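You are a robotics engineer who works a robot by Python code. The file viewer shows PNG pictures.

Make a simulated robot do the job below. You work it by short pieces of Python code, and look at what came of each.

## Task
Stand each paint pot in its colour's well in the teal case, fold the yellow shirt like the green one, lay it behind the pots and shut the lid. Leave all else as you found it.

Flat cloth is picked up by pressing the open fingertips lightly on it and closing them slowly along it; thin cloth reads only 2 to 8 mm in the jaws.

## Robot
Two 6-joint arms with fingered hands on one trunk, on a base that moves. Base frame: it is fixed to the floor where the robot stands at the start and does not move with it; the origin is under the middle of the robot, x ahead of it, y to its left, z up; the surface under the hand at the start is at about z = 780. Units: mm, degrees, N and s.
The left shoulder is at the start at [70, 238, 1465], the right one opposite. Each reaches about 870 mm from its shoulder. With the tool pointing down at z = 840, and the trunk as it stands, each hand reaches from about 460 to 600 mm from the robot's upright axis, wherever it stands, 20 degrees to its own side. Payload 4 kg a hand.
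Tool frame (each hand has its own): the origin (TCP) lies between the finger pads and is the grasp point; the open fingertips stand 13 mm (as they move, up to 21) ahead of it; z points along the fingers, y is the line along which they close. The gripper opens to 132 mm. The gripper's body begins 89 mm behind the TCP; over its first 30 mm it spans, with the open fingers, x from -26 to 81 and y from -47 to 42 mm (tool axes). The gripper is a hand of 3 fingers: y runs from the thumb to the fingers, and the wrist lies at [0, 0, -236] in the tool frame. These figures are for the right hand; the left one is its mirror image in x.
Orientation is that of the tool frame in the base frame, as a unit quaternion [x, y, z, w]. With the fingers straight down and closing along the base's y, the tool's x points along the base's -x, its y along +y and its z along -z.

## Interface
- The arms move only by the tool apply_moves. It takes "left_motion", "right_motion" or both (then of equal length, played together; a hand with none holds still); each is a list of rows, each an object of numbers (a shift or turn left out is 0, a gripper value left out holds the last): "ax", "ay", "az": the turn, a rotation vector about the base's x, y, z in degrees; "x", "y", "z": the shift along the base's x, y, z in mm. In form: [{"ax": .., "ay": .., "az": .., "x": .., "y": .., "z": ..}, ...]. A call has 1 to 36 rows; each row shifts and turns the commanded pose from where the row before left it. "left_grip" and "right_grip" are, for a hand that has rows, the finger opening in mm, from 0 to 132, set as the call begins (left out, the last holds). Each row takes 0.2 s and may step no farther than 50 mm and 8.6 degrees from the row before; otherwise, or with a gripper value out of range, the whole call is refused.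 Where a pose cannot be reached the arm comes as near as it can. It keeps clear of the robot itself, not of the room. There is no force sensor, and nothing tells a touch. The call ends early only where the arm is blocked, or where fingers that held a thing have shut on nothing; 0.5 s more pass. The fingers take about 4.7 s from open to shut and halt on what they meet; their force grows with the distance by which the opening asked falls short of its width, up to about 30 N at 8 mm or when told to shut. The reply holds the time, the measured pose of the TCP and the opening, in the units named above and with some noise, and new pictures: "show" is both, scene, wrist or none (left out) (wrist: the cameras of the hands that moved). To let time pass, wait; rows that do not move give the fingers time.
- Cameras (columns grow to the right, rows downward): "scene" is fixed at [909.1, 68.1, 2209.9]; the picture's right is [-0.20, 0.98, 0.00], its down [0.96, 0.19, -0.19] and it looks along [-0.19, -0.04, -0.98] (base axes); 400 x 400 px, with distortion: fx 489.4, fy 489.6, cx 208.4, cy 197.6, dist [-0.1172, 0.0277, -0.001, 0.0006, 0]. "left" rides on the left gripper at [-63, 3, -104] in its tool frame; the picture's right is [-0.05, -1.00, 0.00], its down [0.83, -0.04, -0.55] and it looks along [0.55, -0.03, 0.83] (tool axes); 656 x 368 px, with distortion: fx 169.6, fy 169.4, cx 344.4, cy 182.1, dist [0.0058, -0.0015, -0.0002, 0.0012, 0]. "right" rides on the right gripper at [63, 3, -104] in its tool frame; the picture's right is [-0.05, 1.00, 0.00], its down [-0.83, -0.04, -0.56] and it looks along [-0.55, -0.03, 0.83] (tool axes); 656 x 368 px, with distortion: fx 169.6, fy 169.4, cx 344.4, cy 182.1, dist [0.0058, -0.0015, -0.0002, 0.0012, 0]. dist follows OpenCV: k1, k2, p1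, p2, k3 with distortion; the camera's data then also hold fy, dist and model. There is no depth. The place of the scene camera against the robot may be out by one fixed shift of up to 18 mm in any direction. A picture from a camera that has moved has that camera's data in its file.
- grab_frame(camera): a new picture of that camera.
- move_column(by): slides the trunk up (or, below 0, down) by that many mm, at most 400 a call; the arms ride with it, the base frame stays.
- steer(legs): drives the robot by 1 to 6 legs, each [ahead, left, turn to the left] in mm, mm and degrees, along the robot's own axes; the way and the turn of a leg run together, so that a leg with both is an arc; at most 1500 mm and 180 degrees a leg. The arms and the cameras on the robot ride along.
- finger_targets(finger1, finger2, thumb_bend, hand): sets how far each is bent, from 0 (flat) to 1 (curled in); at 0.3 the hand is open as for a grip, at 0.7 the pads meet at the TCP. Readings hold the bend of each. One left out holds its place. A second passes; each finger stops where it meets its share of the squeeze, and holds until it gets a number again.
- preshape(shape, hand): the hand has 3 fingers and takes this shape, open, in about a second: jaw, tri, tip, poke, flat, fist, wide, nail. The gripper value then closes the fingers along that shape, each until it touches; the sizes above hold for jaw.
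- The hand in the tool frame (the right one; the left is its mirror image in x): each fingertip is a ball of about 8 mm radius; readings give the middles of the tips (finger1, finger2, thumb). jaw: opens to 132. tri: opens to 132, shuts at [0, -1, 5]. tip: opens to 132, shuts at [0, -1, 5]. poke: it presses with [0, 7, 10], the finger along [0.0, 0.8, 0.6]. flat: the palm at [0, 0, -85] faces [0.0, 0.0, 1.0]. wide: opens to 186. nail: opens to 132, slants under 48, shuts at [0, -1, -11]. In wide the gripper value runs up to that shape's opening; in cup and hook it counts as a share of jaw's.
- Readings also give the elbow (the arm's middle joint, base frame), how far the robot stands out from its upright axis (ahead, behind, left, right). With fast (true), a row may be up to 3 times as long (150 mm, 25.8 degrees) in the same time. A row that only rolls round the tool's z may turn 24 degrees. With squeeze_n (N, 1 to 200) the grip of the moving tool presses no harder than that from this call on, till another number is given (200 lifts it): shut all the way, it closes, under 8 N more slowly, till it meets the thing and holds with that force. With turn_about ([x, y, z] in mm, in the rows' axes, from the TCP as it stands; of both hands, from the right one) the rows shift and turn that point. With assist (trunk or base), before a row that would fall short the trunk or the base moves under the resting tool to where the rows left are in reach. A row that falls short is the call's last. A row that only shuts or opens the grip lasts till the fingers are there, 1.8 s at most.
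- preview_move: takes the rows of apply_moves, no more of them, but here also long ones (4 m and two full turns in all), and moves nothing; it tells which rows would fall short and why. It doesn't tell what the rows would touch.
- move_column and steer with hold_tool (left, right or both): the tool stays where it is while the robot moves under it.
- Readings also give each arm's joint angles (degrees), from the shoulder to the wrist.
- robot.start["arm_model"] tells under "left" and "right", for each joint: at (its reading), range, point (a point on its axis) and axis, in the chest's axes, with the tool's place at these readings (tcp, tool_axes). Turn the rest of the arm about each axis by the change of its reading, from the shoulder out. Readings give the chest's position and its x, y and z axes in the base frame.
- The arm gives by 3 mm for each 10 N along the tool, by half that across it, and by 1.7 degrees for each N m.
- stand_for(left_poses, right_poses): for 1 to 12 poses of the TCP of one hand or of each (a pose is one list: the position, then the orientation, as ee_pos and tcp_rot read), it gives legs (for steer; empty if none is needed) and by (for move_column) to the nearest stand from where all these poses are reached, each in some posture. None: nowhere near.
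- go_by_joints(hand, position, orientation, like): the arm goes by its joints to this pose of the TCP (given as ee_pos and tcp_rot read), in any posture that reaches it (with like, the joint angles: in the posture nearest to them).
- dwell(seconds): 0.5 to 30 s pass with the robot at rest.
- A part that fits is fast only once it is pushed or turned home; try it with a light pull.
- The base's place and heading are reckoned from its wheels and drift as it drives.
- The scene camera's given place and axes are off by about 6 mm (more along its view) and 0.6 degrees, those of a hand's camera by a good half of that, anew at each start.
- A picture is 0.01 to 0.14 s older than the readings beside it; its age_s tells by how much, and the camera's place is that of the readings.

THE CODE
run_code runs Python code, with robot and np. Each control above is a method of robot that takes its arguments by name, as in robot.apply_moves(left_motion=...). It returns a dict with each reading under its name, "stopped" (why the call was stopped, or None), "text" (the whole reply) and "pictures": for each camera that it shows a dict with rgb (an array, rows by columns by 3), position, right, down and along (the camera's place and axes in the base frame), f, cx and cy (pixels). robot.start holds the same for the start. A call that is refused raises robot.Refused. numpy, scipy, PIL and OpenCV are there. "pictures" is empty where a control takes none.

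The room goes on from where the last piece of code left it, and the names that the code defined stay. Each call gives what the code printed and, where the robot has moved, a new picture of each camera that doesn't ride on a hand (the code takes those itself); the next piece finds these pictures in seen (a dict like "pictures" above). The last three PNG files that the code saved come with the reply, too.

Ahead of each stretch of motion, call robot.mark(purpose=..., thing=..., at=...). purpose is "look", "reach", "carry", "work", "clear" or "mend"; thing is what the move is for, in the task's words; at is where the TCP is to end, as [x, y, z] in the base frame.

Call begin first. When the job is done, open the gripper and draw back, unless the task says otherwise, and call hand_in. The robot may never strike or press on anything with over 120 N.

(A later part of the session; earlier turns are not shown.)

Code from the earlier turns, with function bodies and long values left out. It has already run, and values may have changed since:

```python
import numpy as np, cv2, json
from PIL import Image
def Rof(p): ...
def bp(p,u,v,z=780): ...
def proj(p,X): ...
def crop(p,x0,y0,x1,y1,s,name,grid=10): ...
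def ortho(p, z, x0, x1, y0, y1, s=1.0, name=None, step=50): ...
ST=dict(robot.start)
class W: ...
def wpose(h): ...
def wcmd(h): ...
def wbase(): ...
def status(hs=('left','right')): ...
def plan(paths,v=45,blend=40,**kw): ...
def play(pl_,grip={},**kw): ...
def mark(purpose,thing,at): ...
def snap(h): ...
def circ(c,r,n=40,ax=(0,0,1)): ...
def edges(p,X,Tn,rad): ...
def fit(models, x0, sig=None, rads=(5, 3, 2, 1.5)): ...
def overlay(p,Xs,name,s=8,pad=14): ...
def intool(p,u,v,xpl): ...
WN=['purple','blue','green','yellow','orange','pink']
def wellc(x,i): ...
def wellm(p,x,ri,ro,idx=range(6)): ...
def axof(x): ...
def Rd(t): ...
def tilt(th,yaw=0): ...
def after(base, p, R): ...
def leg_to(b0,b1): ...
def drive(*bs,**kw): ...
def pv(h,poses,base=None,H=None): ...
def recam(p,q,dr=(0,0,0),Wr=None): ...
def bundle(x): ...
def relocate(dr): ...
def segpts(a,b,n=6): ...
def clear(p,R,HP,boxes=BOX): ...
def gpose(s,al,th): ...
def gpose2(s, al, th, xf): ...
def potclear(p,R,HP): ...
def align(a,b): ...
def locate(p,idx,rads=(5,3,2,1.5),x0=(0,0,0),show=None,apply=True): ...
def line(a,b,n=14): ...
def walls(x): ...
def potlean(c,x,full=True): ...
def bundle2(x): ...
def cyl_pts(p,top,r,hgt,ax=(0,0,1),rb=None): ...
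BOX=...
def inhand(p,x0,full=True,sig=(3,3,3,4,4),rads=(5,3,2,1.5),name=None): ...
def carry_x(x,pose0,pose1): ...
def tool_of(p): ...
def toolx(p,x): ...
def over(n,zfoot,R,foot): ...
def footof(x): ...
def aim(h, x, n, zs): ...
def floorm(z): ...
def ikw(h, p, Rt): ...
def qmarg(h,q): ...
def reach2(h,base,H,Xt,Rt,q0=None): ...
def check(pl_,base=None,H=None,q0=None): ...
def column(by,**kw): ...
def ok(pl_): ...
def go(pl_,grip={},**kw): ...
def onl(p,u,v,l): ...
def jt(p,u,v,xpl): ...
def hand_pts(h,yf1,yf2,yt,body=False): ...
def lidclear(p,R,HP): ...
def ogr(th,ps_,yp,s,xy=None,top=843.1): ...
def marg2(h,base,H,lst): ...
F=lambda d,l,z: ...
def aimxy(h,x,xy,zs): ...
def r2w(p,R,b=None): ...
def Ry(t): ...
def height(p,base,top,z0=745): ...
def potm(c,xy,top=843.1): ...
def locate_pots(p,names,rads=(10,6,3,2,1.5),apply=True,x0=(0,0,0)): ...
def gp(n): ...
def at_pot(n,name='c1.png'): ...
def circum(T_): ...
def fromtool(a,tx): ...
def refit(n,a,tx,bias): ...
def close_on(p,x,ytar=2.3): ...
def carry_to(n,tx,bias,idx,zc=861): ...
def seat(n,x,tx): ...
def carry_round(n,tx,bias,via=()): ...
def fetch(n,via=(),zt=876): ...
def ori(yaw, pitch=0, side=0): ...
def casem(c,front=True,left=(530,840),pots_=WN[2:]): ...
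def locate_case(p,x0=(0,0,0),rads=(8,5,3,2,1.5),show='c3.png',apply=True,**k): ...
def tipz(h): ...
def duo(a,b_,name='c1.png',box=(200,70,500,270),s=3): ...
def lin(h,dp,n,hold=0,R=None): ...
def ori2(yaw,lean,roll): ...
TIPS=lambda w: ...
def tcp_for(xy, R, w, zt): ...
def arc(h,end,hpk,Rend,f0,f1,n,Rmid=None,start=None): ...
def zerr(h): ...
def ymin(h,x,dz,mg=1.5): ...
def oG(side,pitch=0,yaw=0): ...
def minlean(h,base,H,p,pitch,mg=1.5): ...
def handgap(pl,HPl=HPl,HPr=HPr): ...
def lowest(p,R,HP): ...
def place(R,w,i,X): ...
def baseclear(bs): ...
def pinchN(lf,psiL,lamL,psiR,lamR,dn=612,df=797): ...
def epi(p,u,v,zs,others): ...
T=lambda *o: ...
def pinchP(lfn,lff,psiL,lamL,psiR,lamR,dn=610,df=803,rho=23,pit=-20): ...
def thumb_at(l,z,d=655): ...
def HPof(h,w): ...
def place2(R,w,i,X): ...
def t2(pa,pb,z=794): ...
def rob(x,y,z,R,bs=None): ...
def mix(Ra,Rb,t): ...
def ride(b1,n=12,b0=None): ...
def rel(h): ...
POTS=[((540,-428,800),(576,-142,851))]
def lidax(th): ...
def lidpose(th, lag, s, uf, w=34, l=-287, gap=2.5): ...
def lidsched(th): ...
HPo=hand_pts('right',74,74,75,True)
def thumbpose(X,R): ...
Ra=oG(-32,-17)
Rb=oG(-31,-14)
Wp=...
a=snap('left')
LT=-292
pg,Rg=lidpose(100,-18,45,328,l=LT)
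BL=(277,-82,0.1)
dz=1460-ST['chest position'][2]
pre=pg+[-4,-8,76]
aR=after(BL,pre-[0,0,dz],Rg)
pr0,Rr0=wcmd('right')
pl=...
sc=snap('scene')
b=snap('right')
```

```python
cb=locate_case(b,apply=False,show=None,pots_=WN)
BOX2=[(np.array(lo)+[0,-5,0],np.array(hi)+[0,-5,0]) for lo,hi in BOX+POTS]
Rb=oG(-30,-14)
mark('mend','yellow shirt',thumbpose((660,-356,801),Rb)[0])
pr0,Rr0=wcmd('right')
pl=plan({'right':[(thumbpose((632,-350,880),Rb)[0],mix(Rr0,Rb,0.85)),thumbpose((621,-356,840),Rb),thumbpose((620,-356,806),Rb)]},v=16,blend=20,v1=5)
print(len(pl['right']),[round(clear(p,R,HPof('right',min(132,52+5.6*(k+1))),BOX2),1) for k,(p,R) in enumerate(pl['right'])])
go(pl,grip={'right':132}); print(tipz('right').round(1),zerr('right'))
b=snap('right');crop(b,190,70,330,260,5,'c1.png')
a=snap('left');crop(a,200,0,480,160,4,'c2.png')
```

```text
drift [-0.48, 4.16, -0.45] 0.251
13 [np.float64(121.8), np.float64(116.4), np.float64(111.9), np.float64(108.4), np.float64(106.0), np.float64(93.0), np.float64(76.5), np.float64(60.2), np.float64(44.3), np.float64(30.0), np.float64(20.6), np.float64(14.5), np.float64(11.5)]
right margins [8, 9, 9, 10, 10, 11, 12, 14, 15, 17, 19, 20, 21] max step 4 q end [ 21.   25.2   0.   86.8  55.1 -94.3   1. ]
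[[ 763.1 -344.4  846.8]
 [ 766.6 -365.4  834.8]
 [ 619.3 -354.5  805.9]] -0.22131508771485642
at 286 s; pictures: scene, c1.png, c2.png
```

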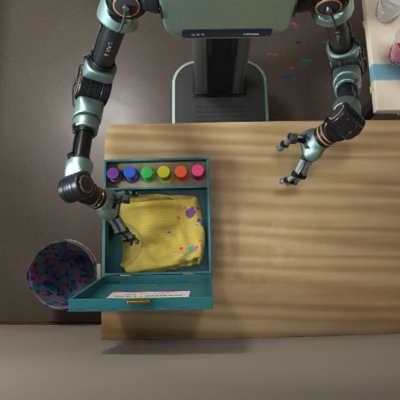

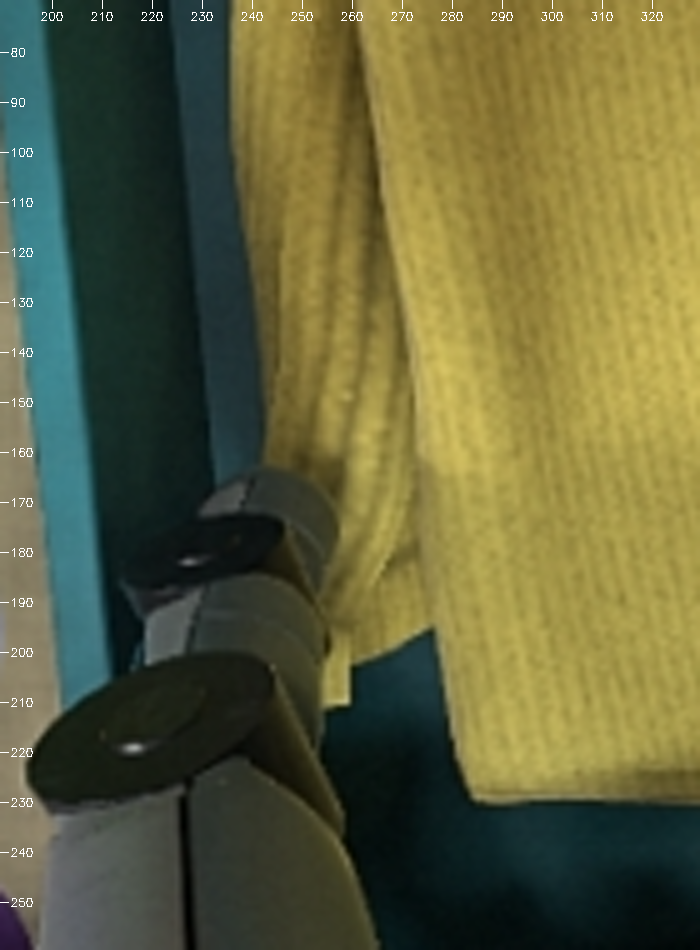

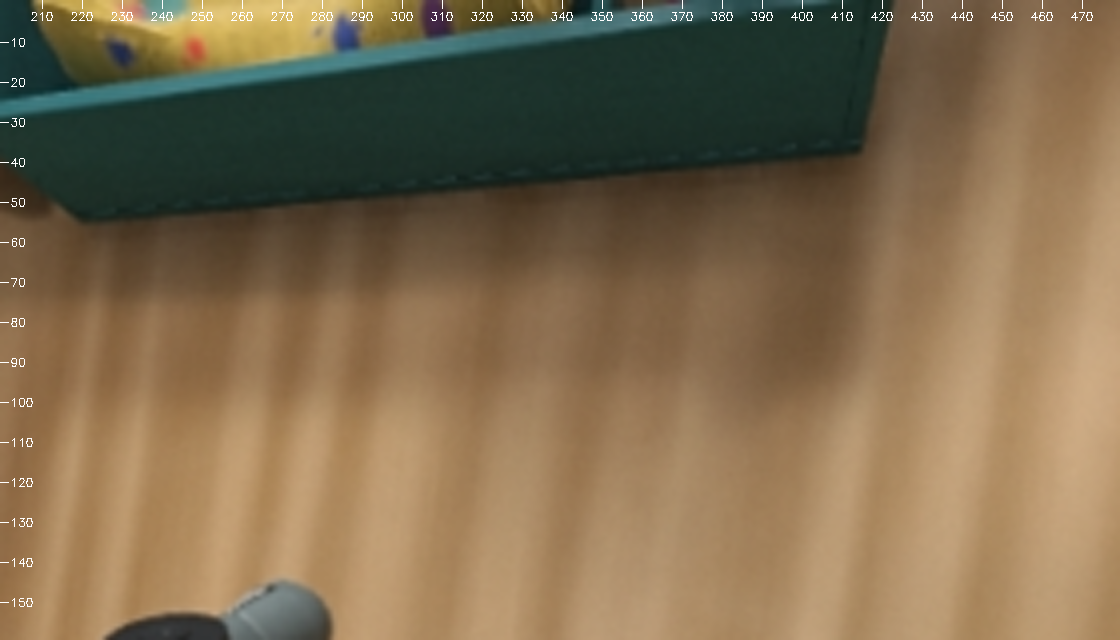

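```python
play({'right':[thumbpose((621,-356,800.5),Rb)]}); print(tipz('right').round(1),zerr('right'))
pl=plan({'right':[thumbpose((658,-354,800.8),Rb)]},v=7,v0=5,v1=5)
go(pl); print(tipz('right').round(1),zerr('right'))
sc=snap('scene'); ortho(sc,810,480,900,-540,-60,2.2,'c1.png')
b=snap('right');crop(b,150,0,420,260,3.6,'c2.png')
```

```text
[[ 763.8 -344.6  841.6]
 [ 767.4 -365.6  829.5]
 [ 620.  -354.7  800.6]] -0.02131508771492463
right margins [21, 21, 21, 21, 21, 21] max step 2 q end [ 28.3  21.3   0.   76.   50.5 -93.7  -3.6]
[[ 800.7 -342.1  841.7]
 [ 804.3 -363.1  829.6]
 [ 656.9 -352.4  800.9]] -0.12131508771483368
at 289 s; pictures: scene, c1.png, c2.png
```

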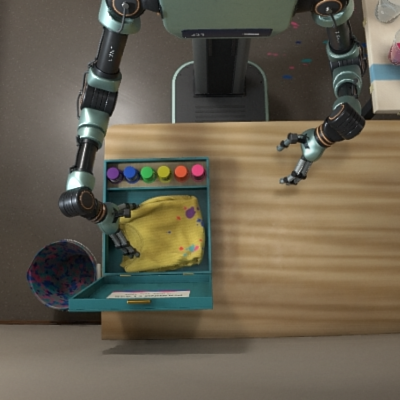

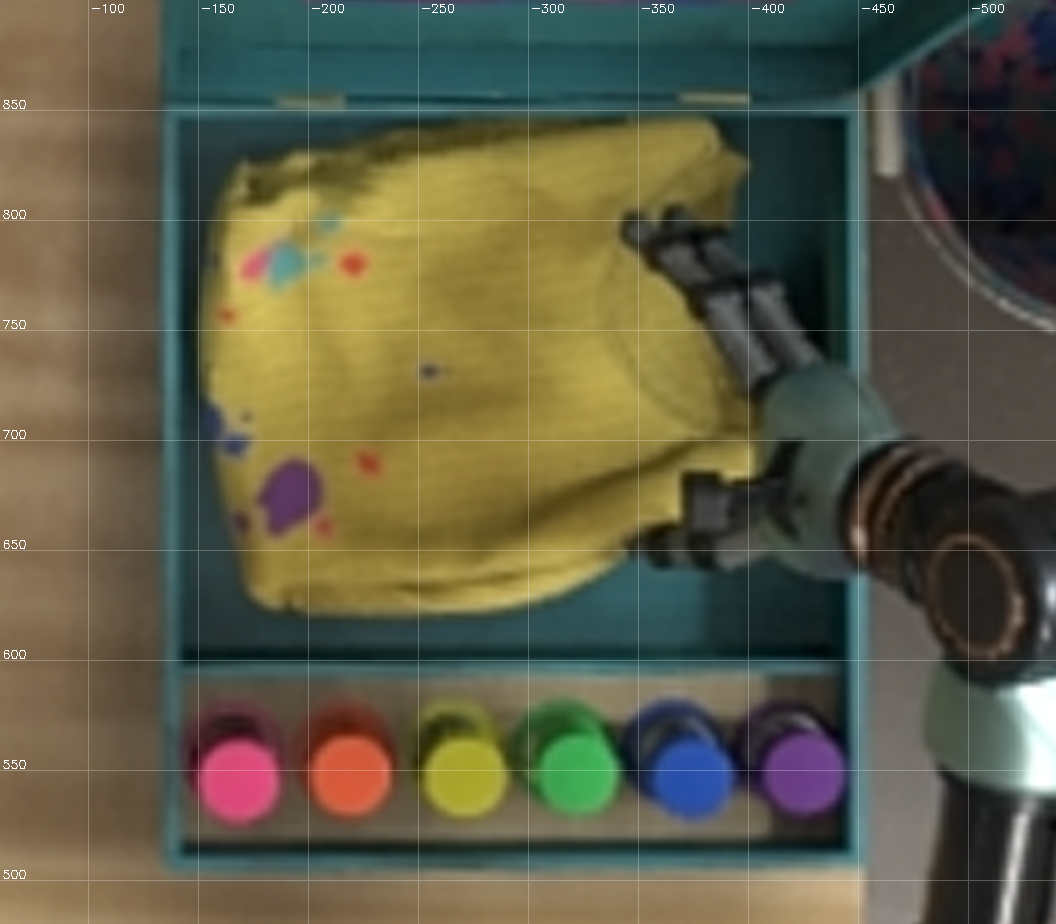

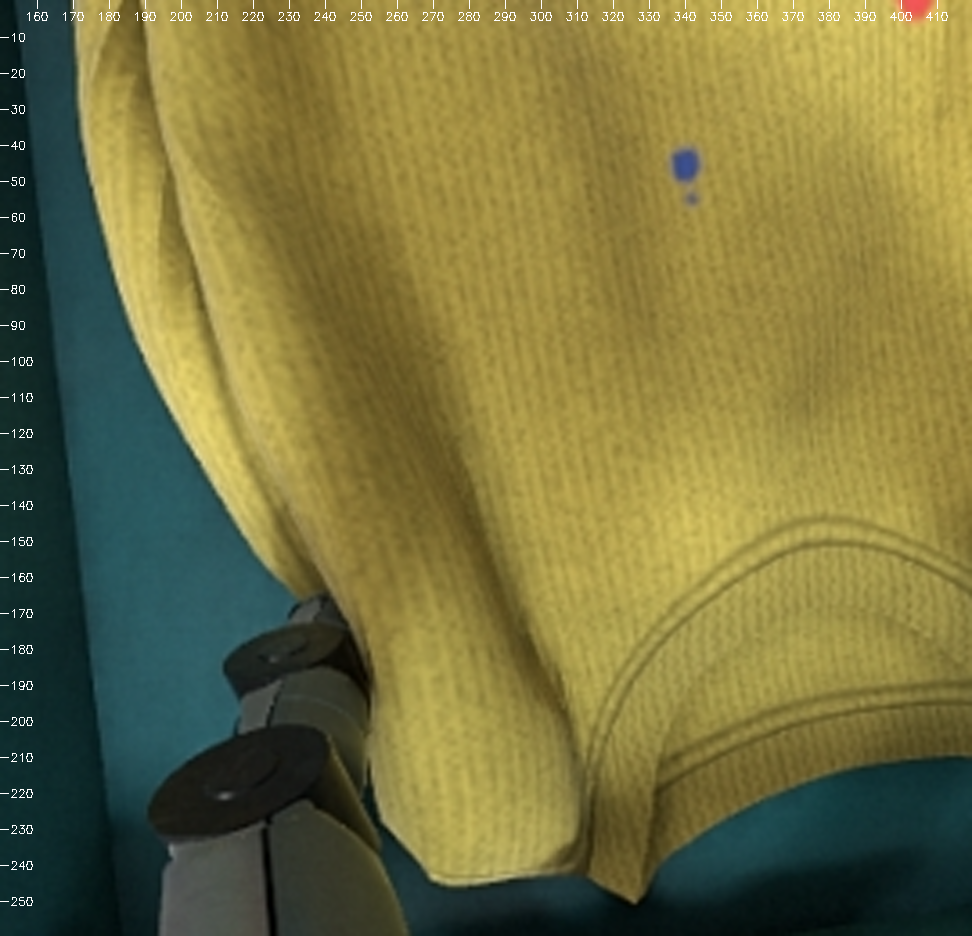

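```python
mark('reach','lid',pg)
pl=plan({'right':[thumbpose((655,-354,812),Rb),thumbpose((640,-354,836),Rb),(thumbpose((655,-345,900),Rb)[0],mix(Rb,Rg,0.4)),aR]},v=30,blend=12,v0=7)
print([int(lidclear(p,R,HPof('right',max(52,132-5.6*k)))[0]) for k,(p,R) in enumerate(pl['right'])])
go(pl,grip={'right':52}); status()
sc=snap('scene'); ortho(sc,810,480,900,-540,-60,2.2,'c1.png')
b=snap('right'); Image.fromarray(cv2.resize(b['rgb'],None,fx=1.8,fy=1.8)).save('c2.png')
```

```text
[43, 57, 68, 68, 68, 59, 48, 41, 39]
right margins [21, 18, 16, 13, 11, 9, 9, 8, 8] max step 5 q end [  50.1   17.7    0.    61.9   60.4 -106.6    5. ]
t 290.9 base [131.5 -82.4   0.1] chest 1212.4
  left [560.2  75.9 914.5] err [ 0.2  0.9 -0.5] [ 0.1  0.1 -0.1] w 89.5 q [3.4, 22.2, 0.0, 130.9, 56.7, -101.3, 30.3]
  right [ 776.3 -302.1  972.2] err [-0.4  1.1  0.3] [0.1 0.1 0. ] w 49.1 q [49.3, 18.0, 0.0, 64.1, 61.1, -107.0, 6.3]
at 291 s; pictures: scene, c1.png, c2.png
```

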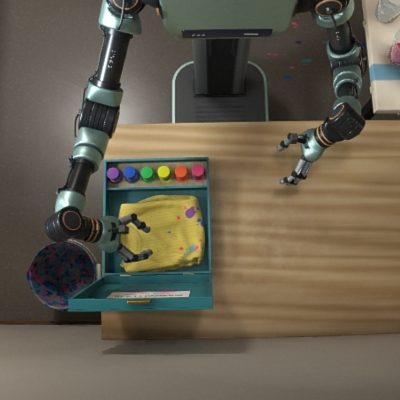

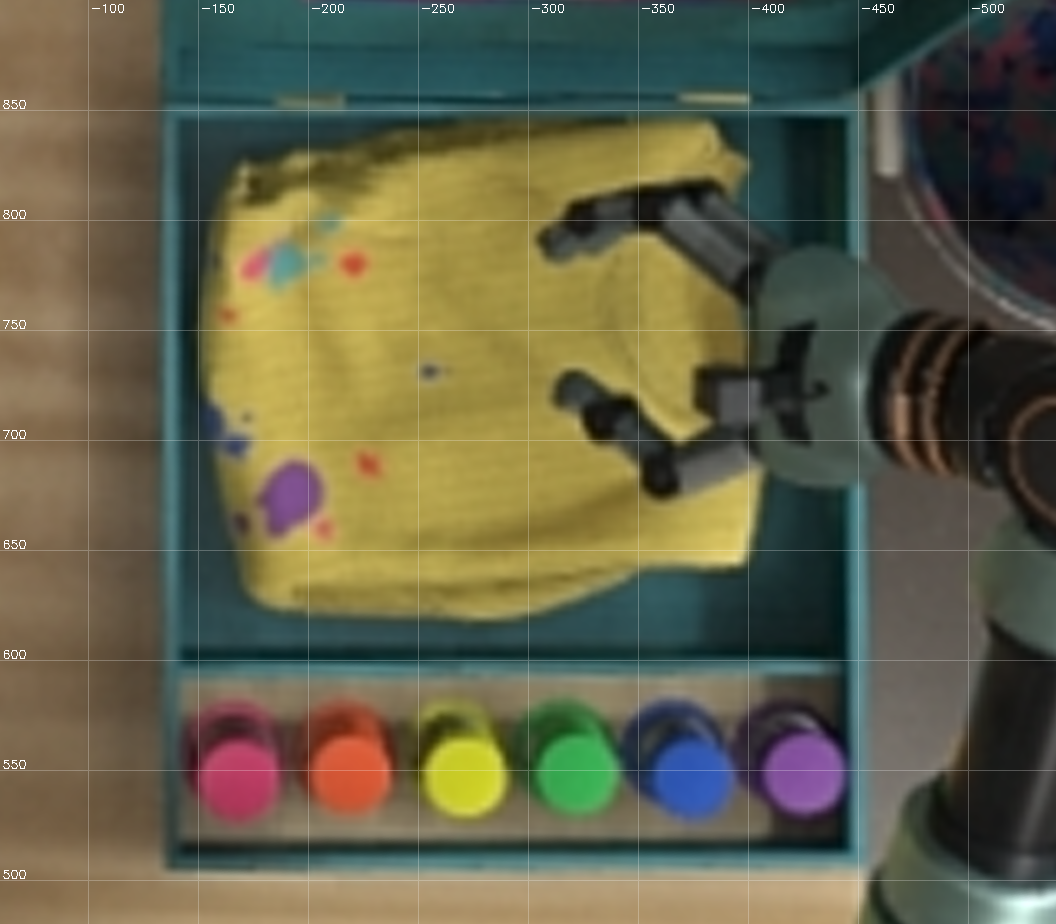

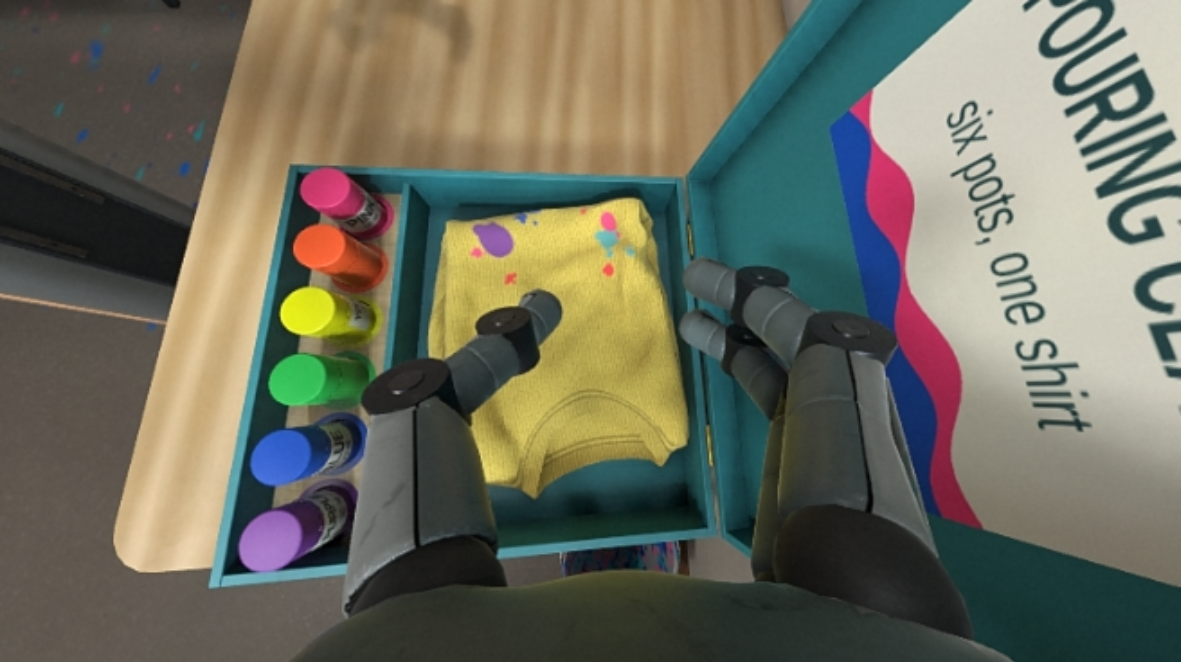

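```python
cb=locate_case(b,apply=True,show=None,pots_=WN)   # the table frame now follows the case's new place
HINGE=np.array([856,0,835.]);LT=-286
column(1460-ST['chest position'][2]); status()
pg,Rg=lidpose(100,-18,45,328,l=LT);p,_=wpose('right');bs=wbase()
BL=(bs[0]+pg[0]-4-p[0],bs[1]+pg[1]-8-p[1],0);print(BL,baseclear(BL),int(lowest(p,Rg,HPof('right',50))))
drive(BL); status()
sc=snap('scene'); crop(sc,40,140,240,330,5,'c1.png')
b=snap('right'); Image.fromarray(cv2.resize(b['rgb'],None,fx=1.8,fy=1.8)).save('c2.png')
```

```text
drift [-0.55, 4.2, -0.49] 0.289
t 294.4 base [132.7 -74.6  -0.4] chest 1459.4
  left [ 563.1   80.3 1162. ] err [0. 0. 0.] [0. 0. 0.] w 89.5 q [3.4, 22.4, 0.0, 131.0, 56.9, -101.3, 30.4]
  right [ 776.4 -300.1 1218.2] err [0. 0. 0.] [0. 0. 0.] w 51.1 q [49.2, 18.0, 0.0, 64.1, 61.1, -107.0, 6.2]
(np.float64(277.42077356869083), np.float64(-71.26241715917234), 0) [74, 291, 168] 1202
[[144.7, 3.8, 0.39]] 
t 296.5 base [275.4 -71.8   0.2] chest 1459.4
  left [ 703.9   89.6 1162.3] err [0. 0. 0.] [0. 0. 0.] w 89.5 q [3.4, 22.4, 0.0, 131.0, 56.9, -101.3, 30.6]
  right [ 922.1 -287.7 1218.8] err [0. 0. 0.] [0. 0. 0.] w 51.1 q [49.3, 18.0, 0.0, 64.2, 61.1, -107.0, 6.3]
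at 296 s; pictures: scene, c1.png, c2.png
```

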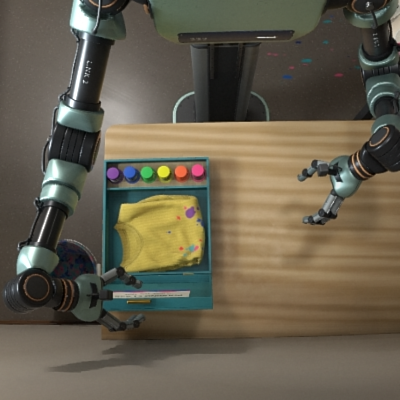

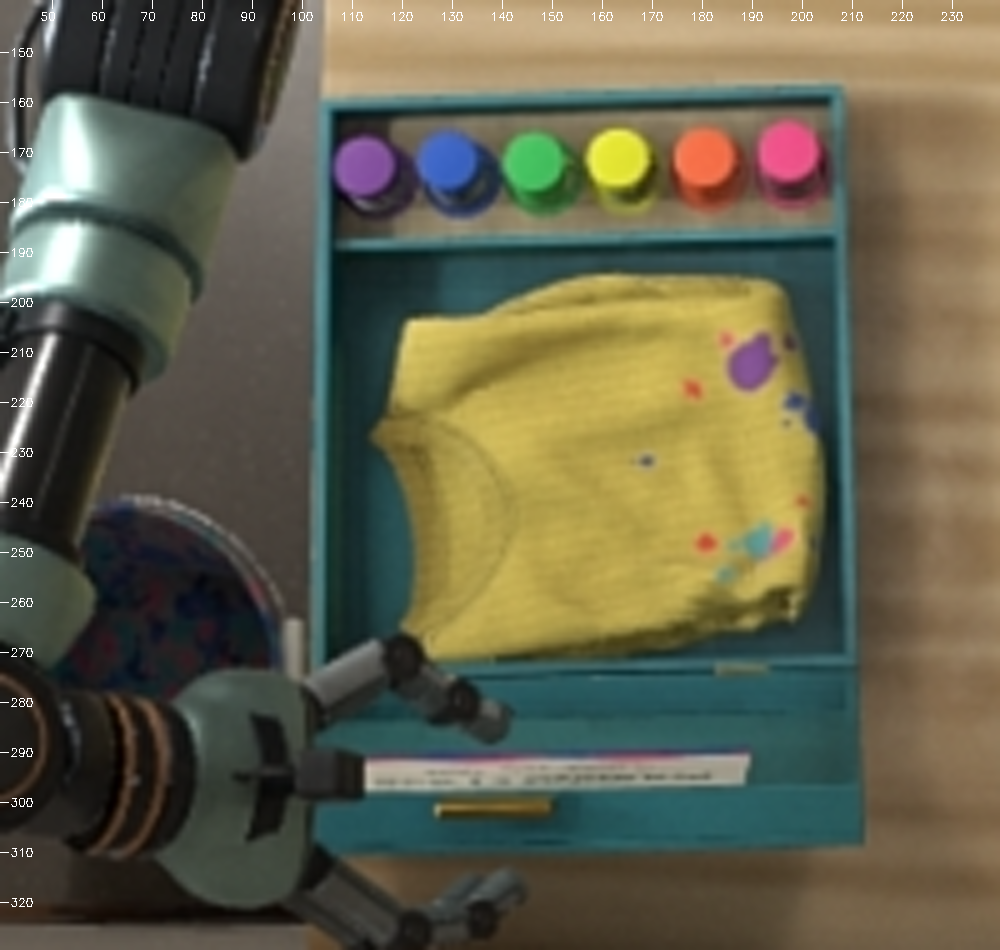

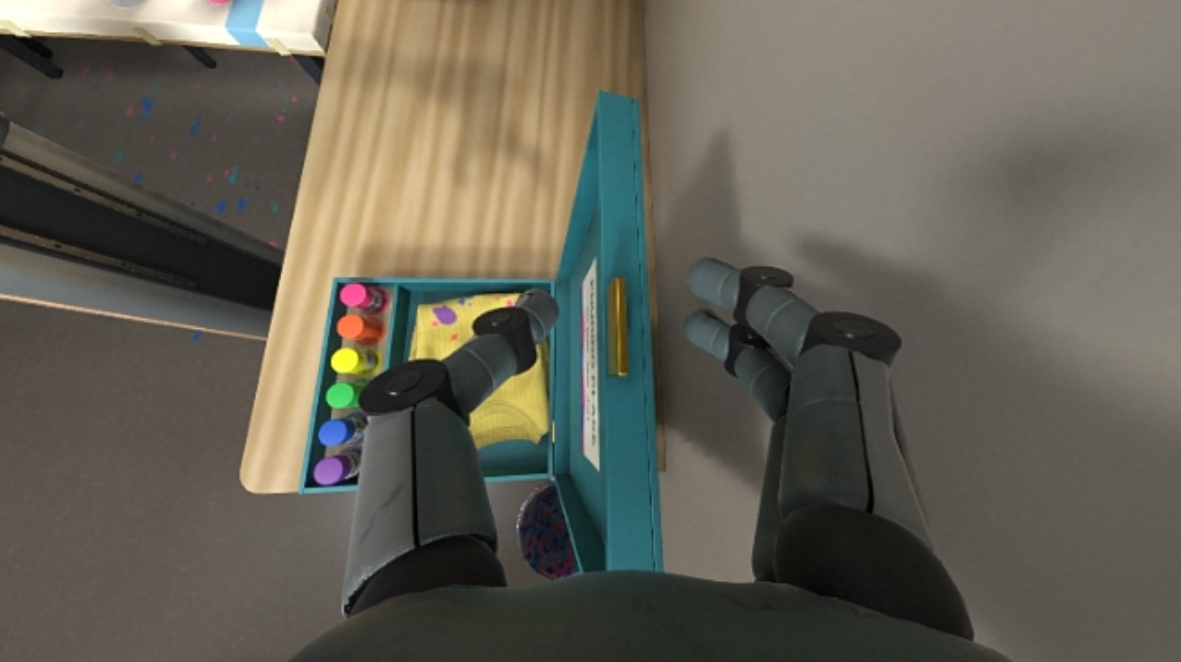

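```python
cb=locate_case(b,apply=True,show=None,pots_=WN,left=(530,780));status()
def L3(u,n,l,th=100):
    U,N=lidax(th);X=HINGE+U*u+N*n;X[1]=l;return X
def show_lid(p,th,name,box,s=5):
    x0,y0,x1,y1=box;im=cv2.resize(p['rgb'][y0:y1,x0:x1],None,fx=s,fy=s,interpolation=cv2.INTER_CUBIC).copy()
    pts=[L3(343.6,n,l,th) for n in (0,26) for l in np.linspace(-128.7,-442,12)]+[L3(u,0,l,th) for u in np.linspace(0,343.6,10) for l in (-128.7,-442)]+[L3(361.6,n,l,th) for n in (2,8) for l in (-260,-310)]+[np.array([512.4,l,835]) for l in np.linspace(-128.7,-442,12)]
    for X in pts:
        if ((X-p['position'])@Rof(p))[2]<20: continue
        u,v=proj(p,X)[0];cv2.circle(im,(int((u-x0+.5)*s),int((v-y0+.5)*s)),2,(255,0,0),-1)
    Image.fromarray(im).save(name)
show_lid(cb,100,'c1.png',(160,40,400,320),4)
for n,(u,v) in dict(rimL=(333.3,50.5),outL=(354,55),rimM=(337.2,317),outM=(368,317)).items(): print(n,[bp(cb,u,v,z).round(1).tolist() for z in (1173.4,1169)])
print([bp(cb,u,v,1191).round(1).tolist() for u,v in ((341.5,154),(347.5,154),(343,208.5),(349.5,208.5))])
print(L3(343.6,0,0).round(1),L3(343.6,26,0).round(1),L3(361.6,2,0).round(1))
```

```text
drift [5.22, 0.05, -0.1] 0.306
t 296.5 base [281.  -71.3   0.1] chest 1459.4
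  left [ 709.7   89.4 1162.3] err [0. 0. 0.] [0. 0. 0.] w 89.5 q [3.4, 22.4, 0.0, 131.0, 56.9, -101.3, 30.6]
  right [ 927.4 -288.3 1218.8] err [0. 0. 0.] [0. 0. 0.] w 51.1 q [49.3, 18.0, 0.0, 64.2, 61.1, -107.0, 6.3]
rimL [[924.3, -128.9, 1173.4], [924.5, -123.8, 1169.0]]
outL [[948.3, -133.3, 1173.4], [949.2, -128.3, 1169.0]]
rimM [[921.9, -400.1, 1173.4], [922.1, -402.3, 1169.0]]
outM [[948.1, -402.2, 1173.4], [949.0, -404.5, 1169.0]]
[[928.4, -261.9, 1191.0], [933.8, -261.9, 1191.0], [928.1, -310.8, 1191.0], [933.7, -311.0, 1191.0]]
[ 915.7    0.  1173.4] [ 941.3    0.  1168.9] [ 920.8    0.  1190.8]
at 296 s; pictures: c1.png
```

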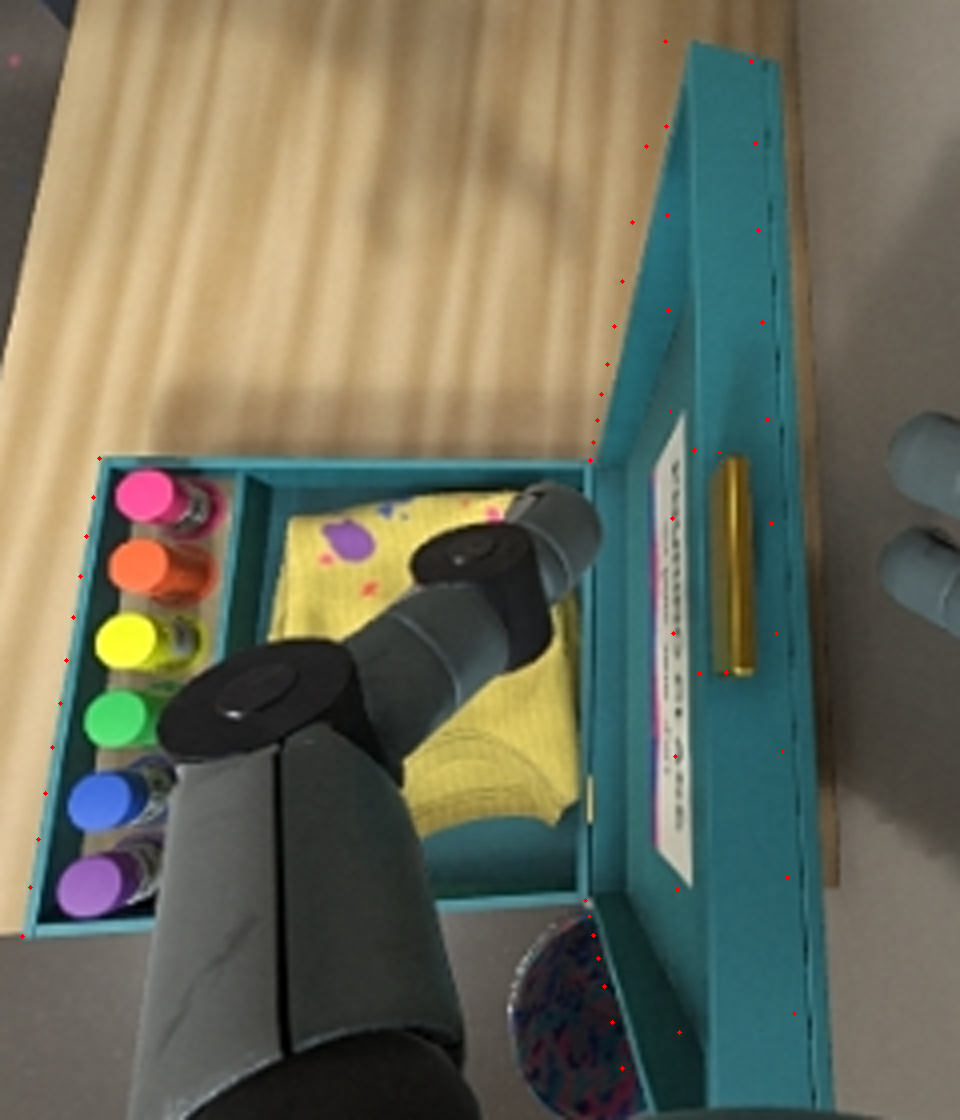

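```python
t=tipz('right');print(t.round(1))
x0,y0,x1,y1,s=110,265,165,330,16
im=cv2.resize(sc['rgb'][y0:y1,x0:x1],None,fx=s,fy=s,interpolation=cv2.INTER_CUBIC).copy()
for X in t:
    u,v=proj(sc,X)[0];r=8*489/np.linalg.norm(X-sc['position'])*s;cv2.circle(im,(int((u-x0+.5)*s),int((v-y0+.5)*s)),int(r),(255,0,0),1)
for X in [L3(343.6,n,l) for n in (0,26) for l in np.linspace(-240,-330,7)]+[L3(361.6,n,l) for n in (2,8) for l in (-264,-314)]:
    u,v=proj(sc,X)[0];cv2.circle(im,(int((u-x0+.5)*s),int((v-y0+.5)*s)),3,(255,0,0),-1)
Image.fromarray(im).save('c1.png')
for n,(u,v,z) in dict(frontL=(208,157,835),frontR=(103.5,159.5,835),hingeL=(188,273.3,835)).items(): print(n,bp(sc,u,v,z).round(1))
```

```text
[[ 960.6 -276.4 1228.3]
 [ 962.4 -293.2 1211.6]
 [ 892.9 -286.  1211. ]]
frontL [ 513.  -135.1  835. ]
frontR [ 513.4 -448.   835. ]
hingeL [ 854.7 -199.5  835. ]
at 296 s; pictures: c1.png
```

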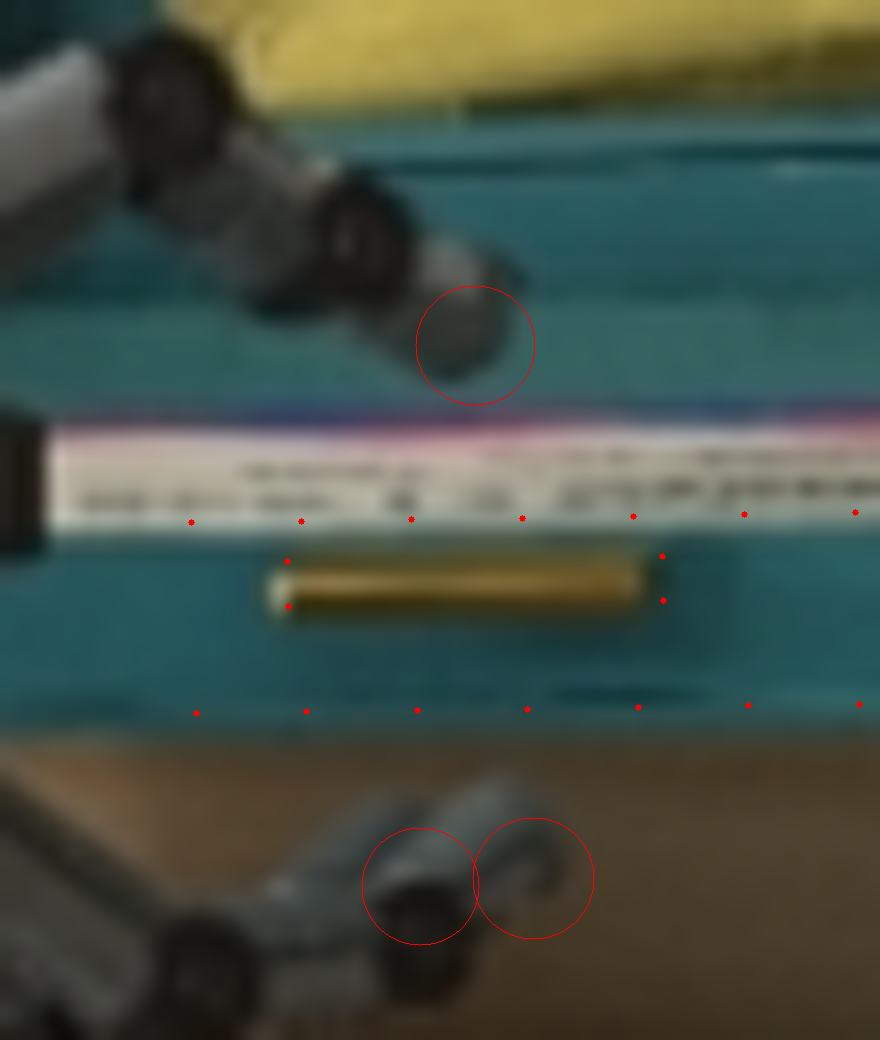

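```python
relocate([-4.7,0,0]);status()
HINGE=np.array([855.5,0,835.]);TH0=100.5
LIDB=[((0,-442,21),(343.6,-128.7,27)),((336.6,-442,0),(343.6,-128.7,27)),((343.6,-311,3),(362,-261,8.5)),((0,-442,0),(343.6,-435,27)),((0,-136,0),(343.6,-128.7,27))]
def lidgaps(p,R,w,th):
    HP=np.vstack([hand_pts('right',w/2+7.7,w/2+7.7,w/2+8.3,True),[[-42,0,-120,18]]]);X=p+HP[:,:3]@R.T-HINGE;U,N=lidax(th);Y=np.c_[X@U,X[:,1],X@N]
    d=np.min([np.linalg.norm(np.maximum(np.maximum(np.array(lo)-Y,Y-np.array(hi)),0),axis=1) for lo,hi in LIDB],axis=0)-HP[:,3]
    return dict(f=round(d[:36].min(),1),t=round(d[36:54].min(),1),body=round(d[54:].min(),1),case=round(clear(p,R,HP,BOX+POTS),1),table=round(lowest(p,R,HP)-781),tu=round(Y[36,0]),tn=round(Y[36,2]),fu=Y[[0,18],0].round().tolist())
def lidpose(th,lag,s,uf,w=34,l=-284,gap=2.5):
    u,n=lidax(th);R=oG(-s,th-90+lag);Tp=TIPS(w)@R.T;uu=Tp@u;nn=Tp@n
    p=HINGE+u*(uf-uu[:2].max())+n*(27+8+gap-nn[:2].min());p[1]=l-Tp[2,1];return p,R
def lidsched(th): return np.interp(th,[0,12,50,100],[30,30,10,-14]),np.interp(th,[0,12,50,100],[338,338,335,335])
for w in (28,34):
  print('w',w);q=np.array(ST['right_joint angles'])
  for th in (100.5,90,80,65,50,35,20,12,5,0):
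    lag,uf=lidsched(th);p,R=lidpose(th,lag,45,uf,w);q,m=reach2('right',wbase(),1459,p,R,q)
    print(th,p.round(),{k:(float(v) if not isinstance(v,list) else v) for k,v in lidgaps(p,R,w,th).items()},round(m))
```

```text
t 296.5 base [276.3 -71.3   0.1] chest 1459.4
  left [ 705.    89.4 1162.3] err [0. 0. 0.] [0. 0. 0.] w 89.5 q [3.4, 22.4, 0.0, 131.0, 56.9, -101.3, 30.6]
  right [ 922.7 -288.3 1218.8] err [0. 0. 0.] [0. 0. 0.] w 51.1 q [49.3, 18.0, 0.0, 64.2, 61.1, -107.0, 6.3]
w 28
100.5 [ 932. -287. 1152.] {'f': 2.4, 't': 6.9, 'body': 17.1, 'case': 308.5, 'table': 352.0, 'tu': 317.0, 'tn': -3.0, 'fu': [319.0, 335.0]} 14
90 [ 872. -287. 1162.] {'f': 2.4, 't': 5.0, 'body': 19.7, 'case': 312.0, 'table': 365.0, 'tu': 320.0, 'tn': -5.0, 'fu': [319.0, 335.0]} 12
80 [ 814. -287. 1161.] {'f': 2.5, 't': 3.3, 'body': 22.0, 'case': 312.6, 'table': 364.0, 'tu': 324.0, 'tn': -6.0, 'fu': [319.0, 335.0]} 18
65 [ 730. -287. 1142.] {'f': 2.5, 't': 0.4, 'body': 24.8, 'case': 302.6, 'table': 342.0, 'tu': 329.0, 'tn': -6.0, 'fu': [318.0, 335.0]} 28
50 [ 655. -287. 1103.] {'f': 2.6, 't': -3.3, 'body': 26.8, 'case': 237.4, 'table': 300.0, 'tu': 335.0, 'tn': -4.0, 'fu': [319.0, 335.0]} 18
35 [ 590. -287. 1046.] {'f': 2.6, 't': -6.4, 'body': 30.4, 'case': 170.8, 'table': 241.0, 'tu': 342.0, 'tn': -2.0, 'fu': [320.0, 337.0]} 17
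20 [ 542. -287.  974.] {'f': 2.7, 't': -7.1, 'body': 34.7, 'case': 97.8, 'table': 167.0, 'tu': 349.0, 'tn': 2.0, 'fu': [322.0, 338.0]} 15
12 [ 523. -287.  931.] {'f': 2.7, 't': -8.6, 'body': 37.1, 'case': 59.7, 'table': 123.0, 'tu': 353.0, 'tn': 4.0, 'fu': [324.0, 338.0]} 18
5 [ 514. -287.  890.] {'f': 2.7, 't': -8.6, 'body': 37.1, 'case': 27.6, 'table': 77.0, 'tu': 353.0, 'tn': 4.0, 'fu': [324.0, 338.0]} 23
0 [ 511. -287.  860.] {'f': 2.7, 't': -8.6, 'body': 37.1, 'case': 2.6, 'table': 42.0, 'tu': 353.0, 'tn': 4.0, 'fu': [324.0, 338.0]} 28
w 34
100.5 [ 929. -287. 1151.] {'f': 2.4, 't': 12.1, 'body': 16.3, 'case': 307.1, 'table': 352.0, 'tu': 315.0, 'tn': -9.0, 'fu': [319.0, 335.0]} 13
90 [ 869. -287. 1161.] {'f': 2.4, 't': 10.2, 'body': 19.2, 'case': 311.1, 'table': 365.0, 'tu': 319.0, 'tn': -11.0, 'fu': [319.0, 335.0]} 12
80 [ 812. -287. 1161.] {'f': 2.5, 't': 8.5, 'body': 21.8, 'case': 312.6, 'table': 362.0, 'tu': 323.0, 'tn': -12.0, 'fu': [319.0, 335.0]} 19
65 [ 728. -287. 1141.] {'f': 2.5, 't': 5.7, 'body': 25.0, 'case': 298.2, 'table': 339.0, 'tu': 329.0, 'tn': -12.0, 'fu': [318.0, 335.0]} 27
50 [ 652. -287. 1101.] {'f': 2.6, 't': 2.2, 'body': 27.3, 'case': 233.2, 'table': 297.0, 'tu': 336.0, 'tn': -10.0, 'fu': [319.0, 335.0]} 18
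35 [ 588. -287. 1044.] {'f': 2.6, 't': -0.7, 'body': 30.8, 'case': 167.2, 'table': 237.0, 'tu': 344.0, 'tn': -7.0, 'fu': [320.0, 337.0]} 16
20 [ 539. -287.  972.] {'f': 2.7, 't': -2.0, 'body': 34.9, 'case': 94.2, 'table': 163.0, 'tu': 352.0, 'tn': -4.0, 'fu': [322.0, 338.0]} 15
12 [ 521. -287.  929.] {'f': 2.7, 't': -4.4, 'body': 37.3, 'case': 57.6, 'table': 119.0, 'tu': 356.0, 'tn': -1.0, 'fu': [324.0, 338.0]} 18
5 [ 513. -287.  887.] {'f': 2.7, 't': -4.4, 'body': 37.3, 'case': 23.9, 'table': 73.0, 'tu': 356.0, 'tn': -1.0, 'fu': [324.0, 338.0]} 23
0 [ 509. -287.  857.] {'f': 2.7, 't': -4.4, 'body': 37.3, 'case': 4.9, 'table': 38.0, 'tu': 356.0, 'tn': -1.0, 'fu': [324.0, 338.0]} 29
at 296 s; pictures: none, as the robot has not moved
```

```python
def lidsched(th): return np.interp(th,[0,12,50,100],[29,29,10,-14]),np.interp(th,[0,6,12,50,100],[336,334,333,334,335])
def LP(th,gap=2.5): 
    lag,uf=lidsched(th);return lidpose(th,lag,45,uf,40,gap=gap)
for th in (100.5,83,50,30,20,12,6,0): print(th,{k:(float(v) if not isinstance(v,list) else v) for k,v in lidgaps(*LP(th),40,th).items()})
p1,R1=LP(TH0,gap=6)
pl=plan({'right':[(p1+[1,0,36],R1),(p1,R1)]},v=18,blend=10,v1=7)
print([(float(lidgaps(p,R,40,TH0)['f']),float(lidgaps(p,R,40,TH0)['t'])) for p,R in pl['right']])
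go(pl,grip={'right':40}); status()
b=snap('right'); crop(b,220,60,460,260,4,'c1.png')
```

```text
100.5 {'f': 2.4, 't': 17.2, 'body': 15.7, 'case': 305.9, 'table': 352.0, 'tu': 314.0, 'tn': -15.0, 'fu': [319.0, 335.0]}
83 {'f': 2.5, 't': 14.5, 'body': 20.4, 'case': 312.3, 'table': 362.0, 'tu': 321.0, 'tn': -17.0, 'fu': [318.0, 335.0]}
50 {'f': 2.6, 't': 8.1, 'body': 26.9, 'case': 228.5, 'table': 293.0, 'tu': 336.0, 'tn': -16.0, 'fu': [318.0, 334.0]}
30 {'f': 2.6, 't': 4.2, 'body': 29.3, 'case': 138.1, 'table': 208.0, 'tu': 345.0, 'tn': -12.0, 'fu': [318.0, 334.0]}
20 {'f': 2.7, 't': 3.2, 'body': 31.0, 'case': 88.0, 'table': 157.0, 'tu': 350.0, 'tn': -9.0, 'fu': [318.0, 334.0]}
12 {'f': 2.7, 't': 0.7, 'body': 32.6, 'case': 51.4, 'table': 112.0, 'tu': 353.0, 'tn': -7.0, 'fu': [319.0, 333.0]}
6 {'f': 2.7, 't': 0.9, 'body': 33.5, 'case': 23.5, 'table': 74.0, 'tu': 354.0, 'tn': -7.0, 'fu': [320.0, 334.0]}
0 {'f': 2.7, 't': 1.1, 'body': 35.4, 'case': 5.0, 'table': 33.0, 'tu': 356.0, 'tn': -7.0, 'fu': [322.0, 336.0]}
[(18.0, 20.1), (10.0, 12.6), (6.4, 7.0), (4.9, 11.5), (5.9, 14.3)]
right margins [9, 10, 11, 13, 13] max step 6 q end [  51.9   15.2    0.    46.8   55.3 -101.7   -2.8]
t 298.0 base [276.3 -71.3   0.1] chest 1459.4
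  left [ 703.6   89.5 1162.8] err [-1.4  0.1  0.5] [-0.1 -0.1  0.1] w 89.5 q [3.4, 22.4, 0.0, 131.0, 56.9, -101.3, 30.5]
  right [ 927.8 -286.9 1151.1] err [-1.7 -0.2  0.6] [-0.1 -0.2  0.3] w 39.2 q [50.2, 15.8, 0.0, 50.6, 56.3, -102.7, -1.5]
at 298 s; pictures: scene, c1.png
```

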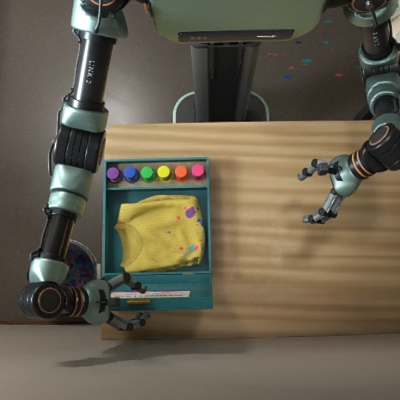

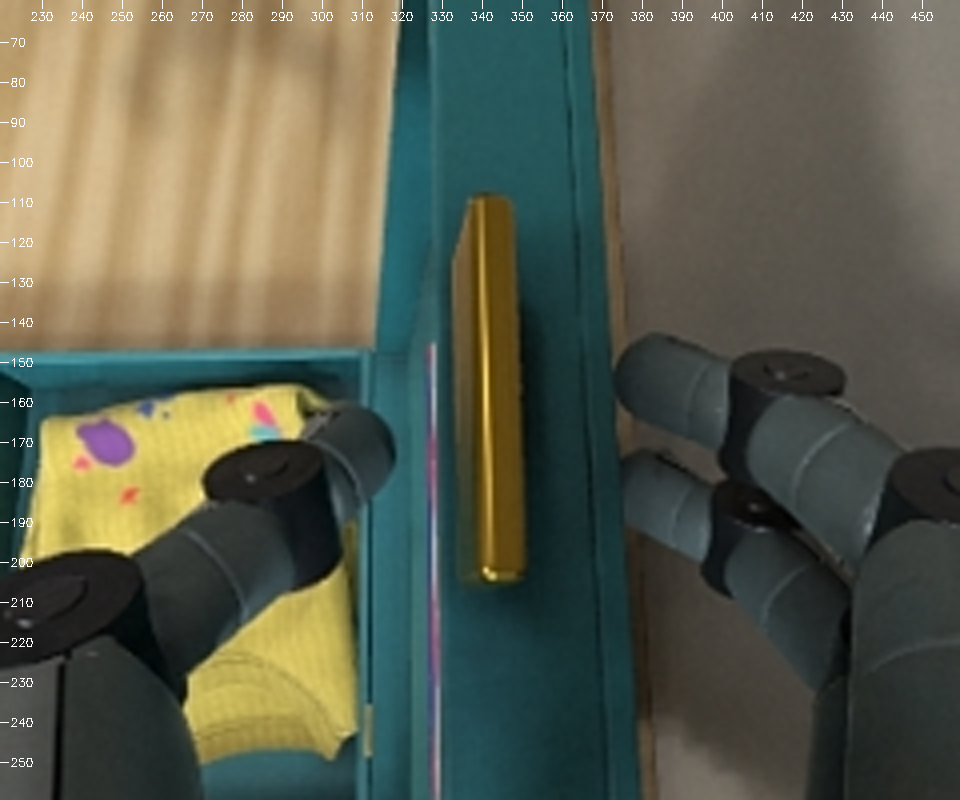

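```python
print(status())
print(HINGE, TH0)
print(wpose('right'), wcmd('right'))
```

```text
t 298.0 base [276.3 -71.3   0.1] chest 1459.4
  left [ 703.6   89.5 1162.8] err [-1.4  0.1  0.5] [-0.1 -0.1  0.1] w 89.5 q [3.4, 22.4, 0.0, 131.0, 56.9, -101.3, 30.5]
  right [ 927.8 -286.9 1151.1] err [-1.7 -0.2  0.6] [-0.1 -0.2  0.3] w 39.2 q [50.2, 15.8, 0.0, 50.6, 56.3, -102.7, -1.5]
None
[855.5   0.  835. ] 100.5
(array([ 927.8, -286.9, 1151.1]), array([[-0. ,  1. ,  0. ],
       [ 0.7,  0. ,  0.7],
       [ 0.7,  0.1, -0.7]])) (array([ 929.5, -286.8, 1150.5]), array([[-0. ,  1. ,  0. ],
       [ 0.7,  0. ,  0.7],
       [ 0.7,  0.1, -0.7]]))
at 298 s; pictures: none, as the robot has not moved
```

```python
np.set_printoptions(suppress=True,precision=1)
print(LIDB)
for th in [100.5,95,90,80,70,60,50,40,30,20,14,10,5,0]:
    p,R=LP(th)
    print(th,p.round(),R[:,2].round(2),lidgaps(p,R,40,th))
```

```text
[((0, -442, 21), (343.6, -128.7, 27)), ((336.6, -442, 0), (343.6, -128.7, 27)), ((343.6, -311, 3), (362, -261, 8.5)), ((0, -442, 0), (343.6, -435, 27)), ((0, -136, 0), (343.6, -128.7, 27))]
100.5 [ 926. -287. 1151.] [ 0.   0.7 -0.7] {'f': np.float64(2.4), 't': np.float64(17.2), 'body': np.float64(15.7), 'case': np.float64(305.9), 'table': 352, 'tu': 314, 'tn': -15, 'fu': [319.0, 335.0]}
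95 [ 895. -287. 1157.] [ 0.1  0.7 -0.7] {'f': np.float64(2.4), 't': np.float64(16.4), 'body': np.float64(17.1), 'case': np.float64(308.1), 'table': 360, 'tu': 316, 'tn': -16, 'fu': [319.0, 335.0]}
90 [ 866. -287. 1161.] [ 0.1  0.7 -0.7] {'f': np.float64(2.4), 't': np.float64(15.5), 'body': np.float64(18.5), 'case': np.float64(310.0), 'table': 364, 'tu': 318, 'tn': -16, 'fu': [318.0, 335.0]}
80 [ 809. -287. 1160.] [ 0.2  0.7 -0.7] {'f': np.float64(2.5), 't': np.float64(14.1), 'body': np.float64(21.1), 'case': np.float64(312.2), 'table': 360, 'tu': 322, 'tn': -18, 'fu': [318.0, 335.0]}
70 [ 752. -287. 1148.] [ 0.2  0.7 -0.7] {'f': np.float64(2.5), 't': np.float64(12.7), 'body': np.float64(23.4), 'case': np.float64(310.6), 'table': 347, 'tu': 327, 'tn': -18, 'fu': [318.0, 335.0]}
60 [ 699. -287. 1128.] [ 0.3  0.7 -0.6] {'f': np.float64(2.5), 't': np.float64(10.3), 'body': np.float64(25.3), 'case': np.float64(272.1), 'table': 324, 'tu': 331, 'tn': -17, 'fu': [318.0, 335.0]}
50 [ 650. -287. 1099.] [ 0.3  0.7 -0.6] {'f': np.float64(2.6), 't': np.float64(8.1), 'body': np.float64(26.9), 'case': np.float64(228.5), 'table': 293, 'tu': 336, 'tn': -16, 'fu': [318.0, 334.0]}
40 [ 607. -287. 1062.] [ 0.4  0.7 -0.6] {'f': np.float64(2.6), 't': np.float64(6.3), 'body': np.float64(28.0), 'case': np.float64(184.1), 'table': 254, 'tu': 340, 'tn': -14, 'fu': [318.0, 334.0]}
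30 [ 570. -287. 1018.] [ 0.5  0.7 -0.5] {'f': np.float64(2.6), 't': np.float64(4.2), 'body': np.float64(29.3), 'case': np.float64(138.1), 'table': 208, 'tu': 345, 'tn': -12, 'fu': [318.0, 334.0]}
20 [ 541. -287.  968.] [ 0.5  0.7 -0.5] {'f': np.float64(2.7), 't': np.float64(3.2), 'body': np.float64(31.0), 'case': np.float64(88.0), 'table': 157, 'tu': 350, 'tn': -9, 'fu': [318.0, 334.0]}
14 [ 528. -287.  936.] [ 0.5  0.7 -0.5] {'f': np.float64(2.7), 't': np.float64(1.3), 'body': np.float64(32.2), 'case': np.float64(59.8), 'table': 124, 'tu': 352, 'tn': -8, 'fu': [318.0, 333.0]}
10 [ 521. -287.  913.] [ 0.6  0.7 -0.4] {'f': np.float64(2.7), 't': np.float64(0.7), 'body': np.float64(32.9), 'case': np.float64(43.1), 'table': 100, 'tu': 353, 'tn': -7, 'fu': [319.0, 334.0]}
5 [ 515. -287.  884.] [ 0.6  0.7 -0.4] {'f': np.float64(2.7), 't': np.float64(1.0), 'body': np.float64(33.8), 'case': np.float64(18.0), 'table': 67, 'tu': 354, 'tn': -7, 'fu': [320.0, 335.0]}
0 [ 510. -287.  854.] [ 0.6  0.7 -0.3] {'f': np.float64(2.7), 't': np.float64(1.1), 'body': np.float64(35.4), 'case': np.float64(5.0), 'table': 33, 'tu': 356, 'tn': -7, 'fu': [322.0, 336.0]}
at 298 s; pictures: none, as the robot has not moved
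```

```python
mark('work','lid',LP(0)[0])
ths=[97,92,86,80,74,68,62,56,50,44,38,32,26,20,14]
pl=plan({'right':[LP(t) for t in ths]},v=28,blend=10,v0=8,v1=6)
print(len(pl['right']))
r=go(pl)
status()
pr=snap('right');ps=snap('scene')
from PIL import Image
Image.fromarray(pr['rgb']).resize((1312,736),Image.LANCZOS).save('a.png')
Image.fromarray(ps['rgb']).resize((1000,1000),Image.LANCZOS).save('b.png')
```

```text
20
right margins [13, 12, 12, 14, 18, 23, 30, 29, 24, 21, 18, 17, 17, 18, 16, 15, 16, 17, 18, 18] max step 12 q end [-48.   31.7   0.  103.5 114.5 -38.2 -80.8]
t 302.3 base [276.3 -71.3   0.1] chest 1459.4
  left [ 703.3   89.4 1162.9] err [-1.7 -0.   0.6] [-0.1 -0.1  0.1] w 89.5 q [3.7, 22.1, 0.0, 130.6, 56.7, -101.5, 30.3]
  right [ 526.1 -286.3  936.5] err [-2.2  0.4  0.6] [ 0.3 -0.1 -0. ] w 40.7 q [-48.7, 32.1, 0.0, 103.7, 116.2, -37.9, -82.2]
at 302 s; pictures: scene, a.png, b.png
```

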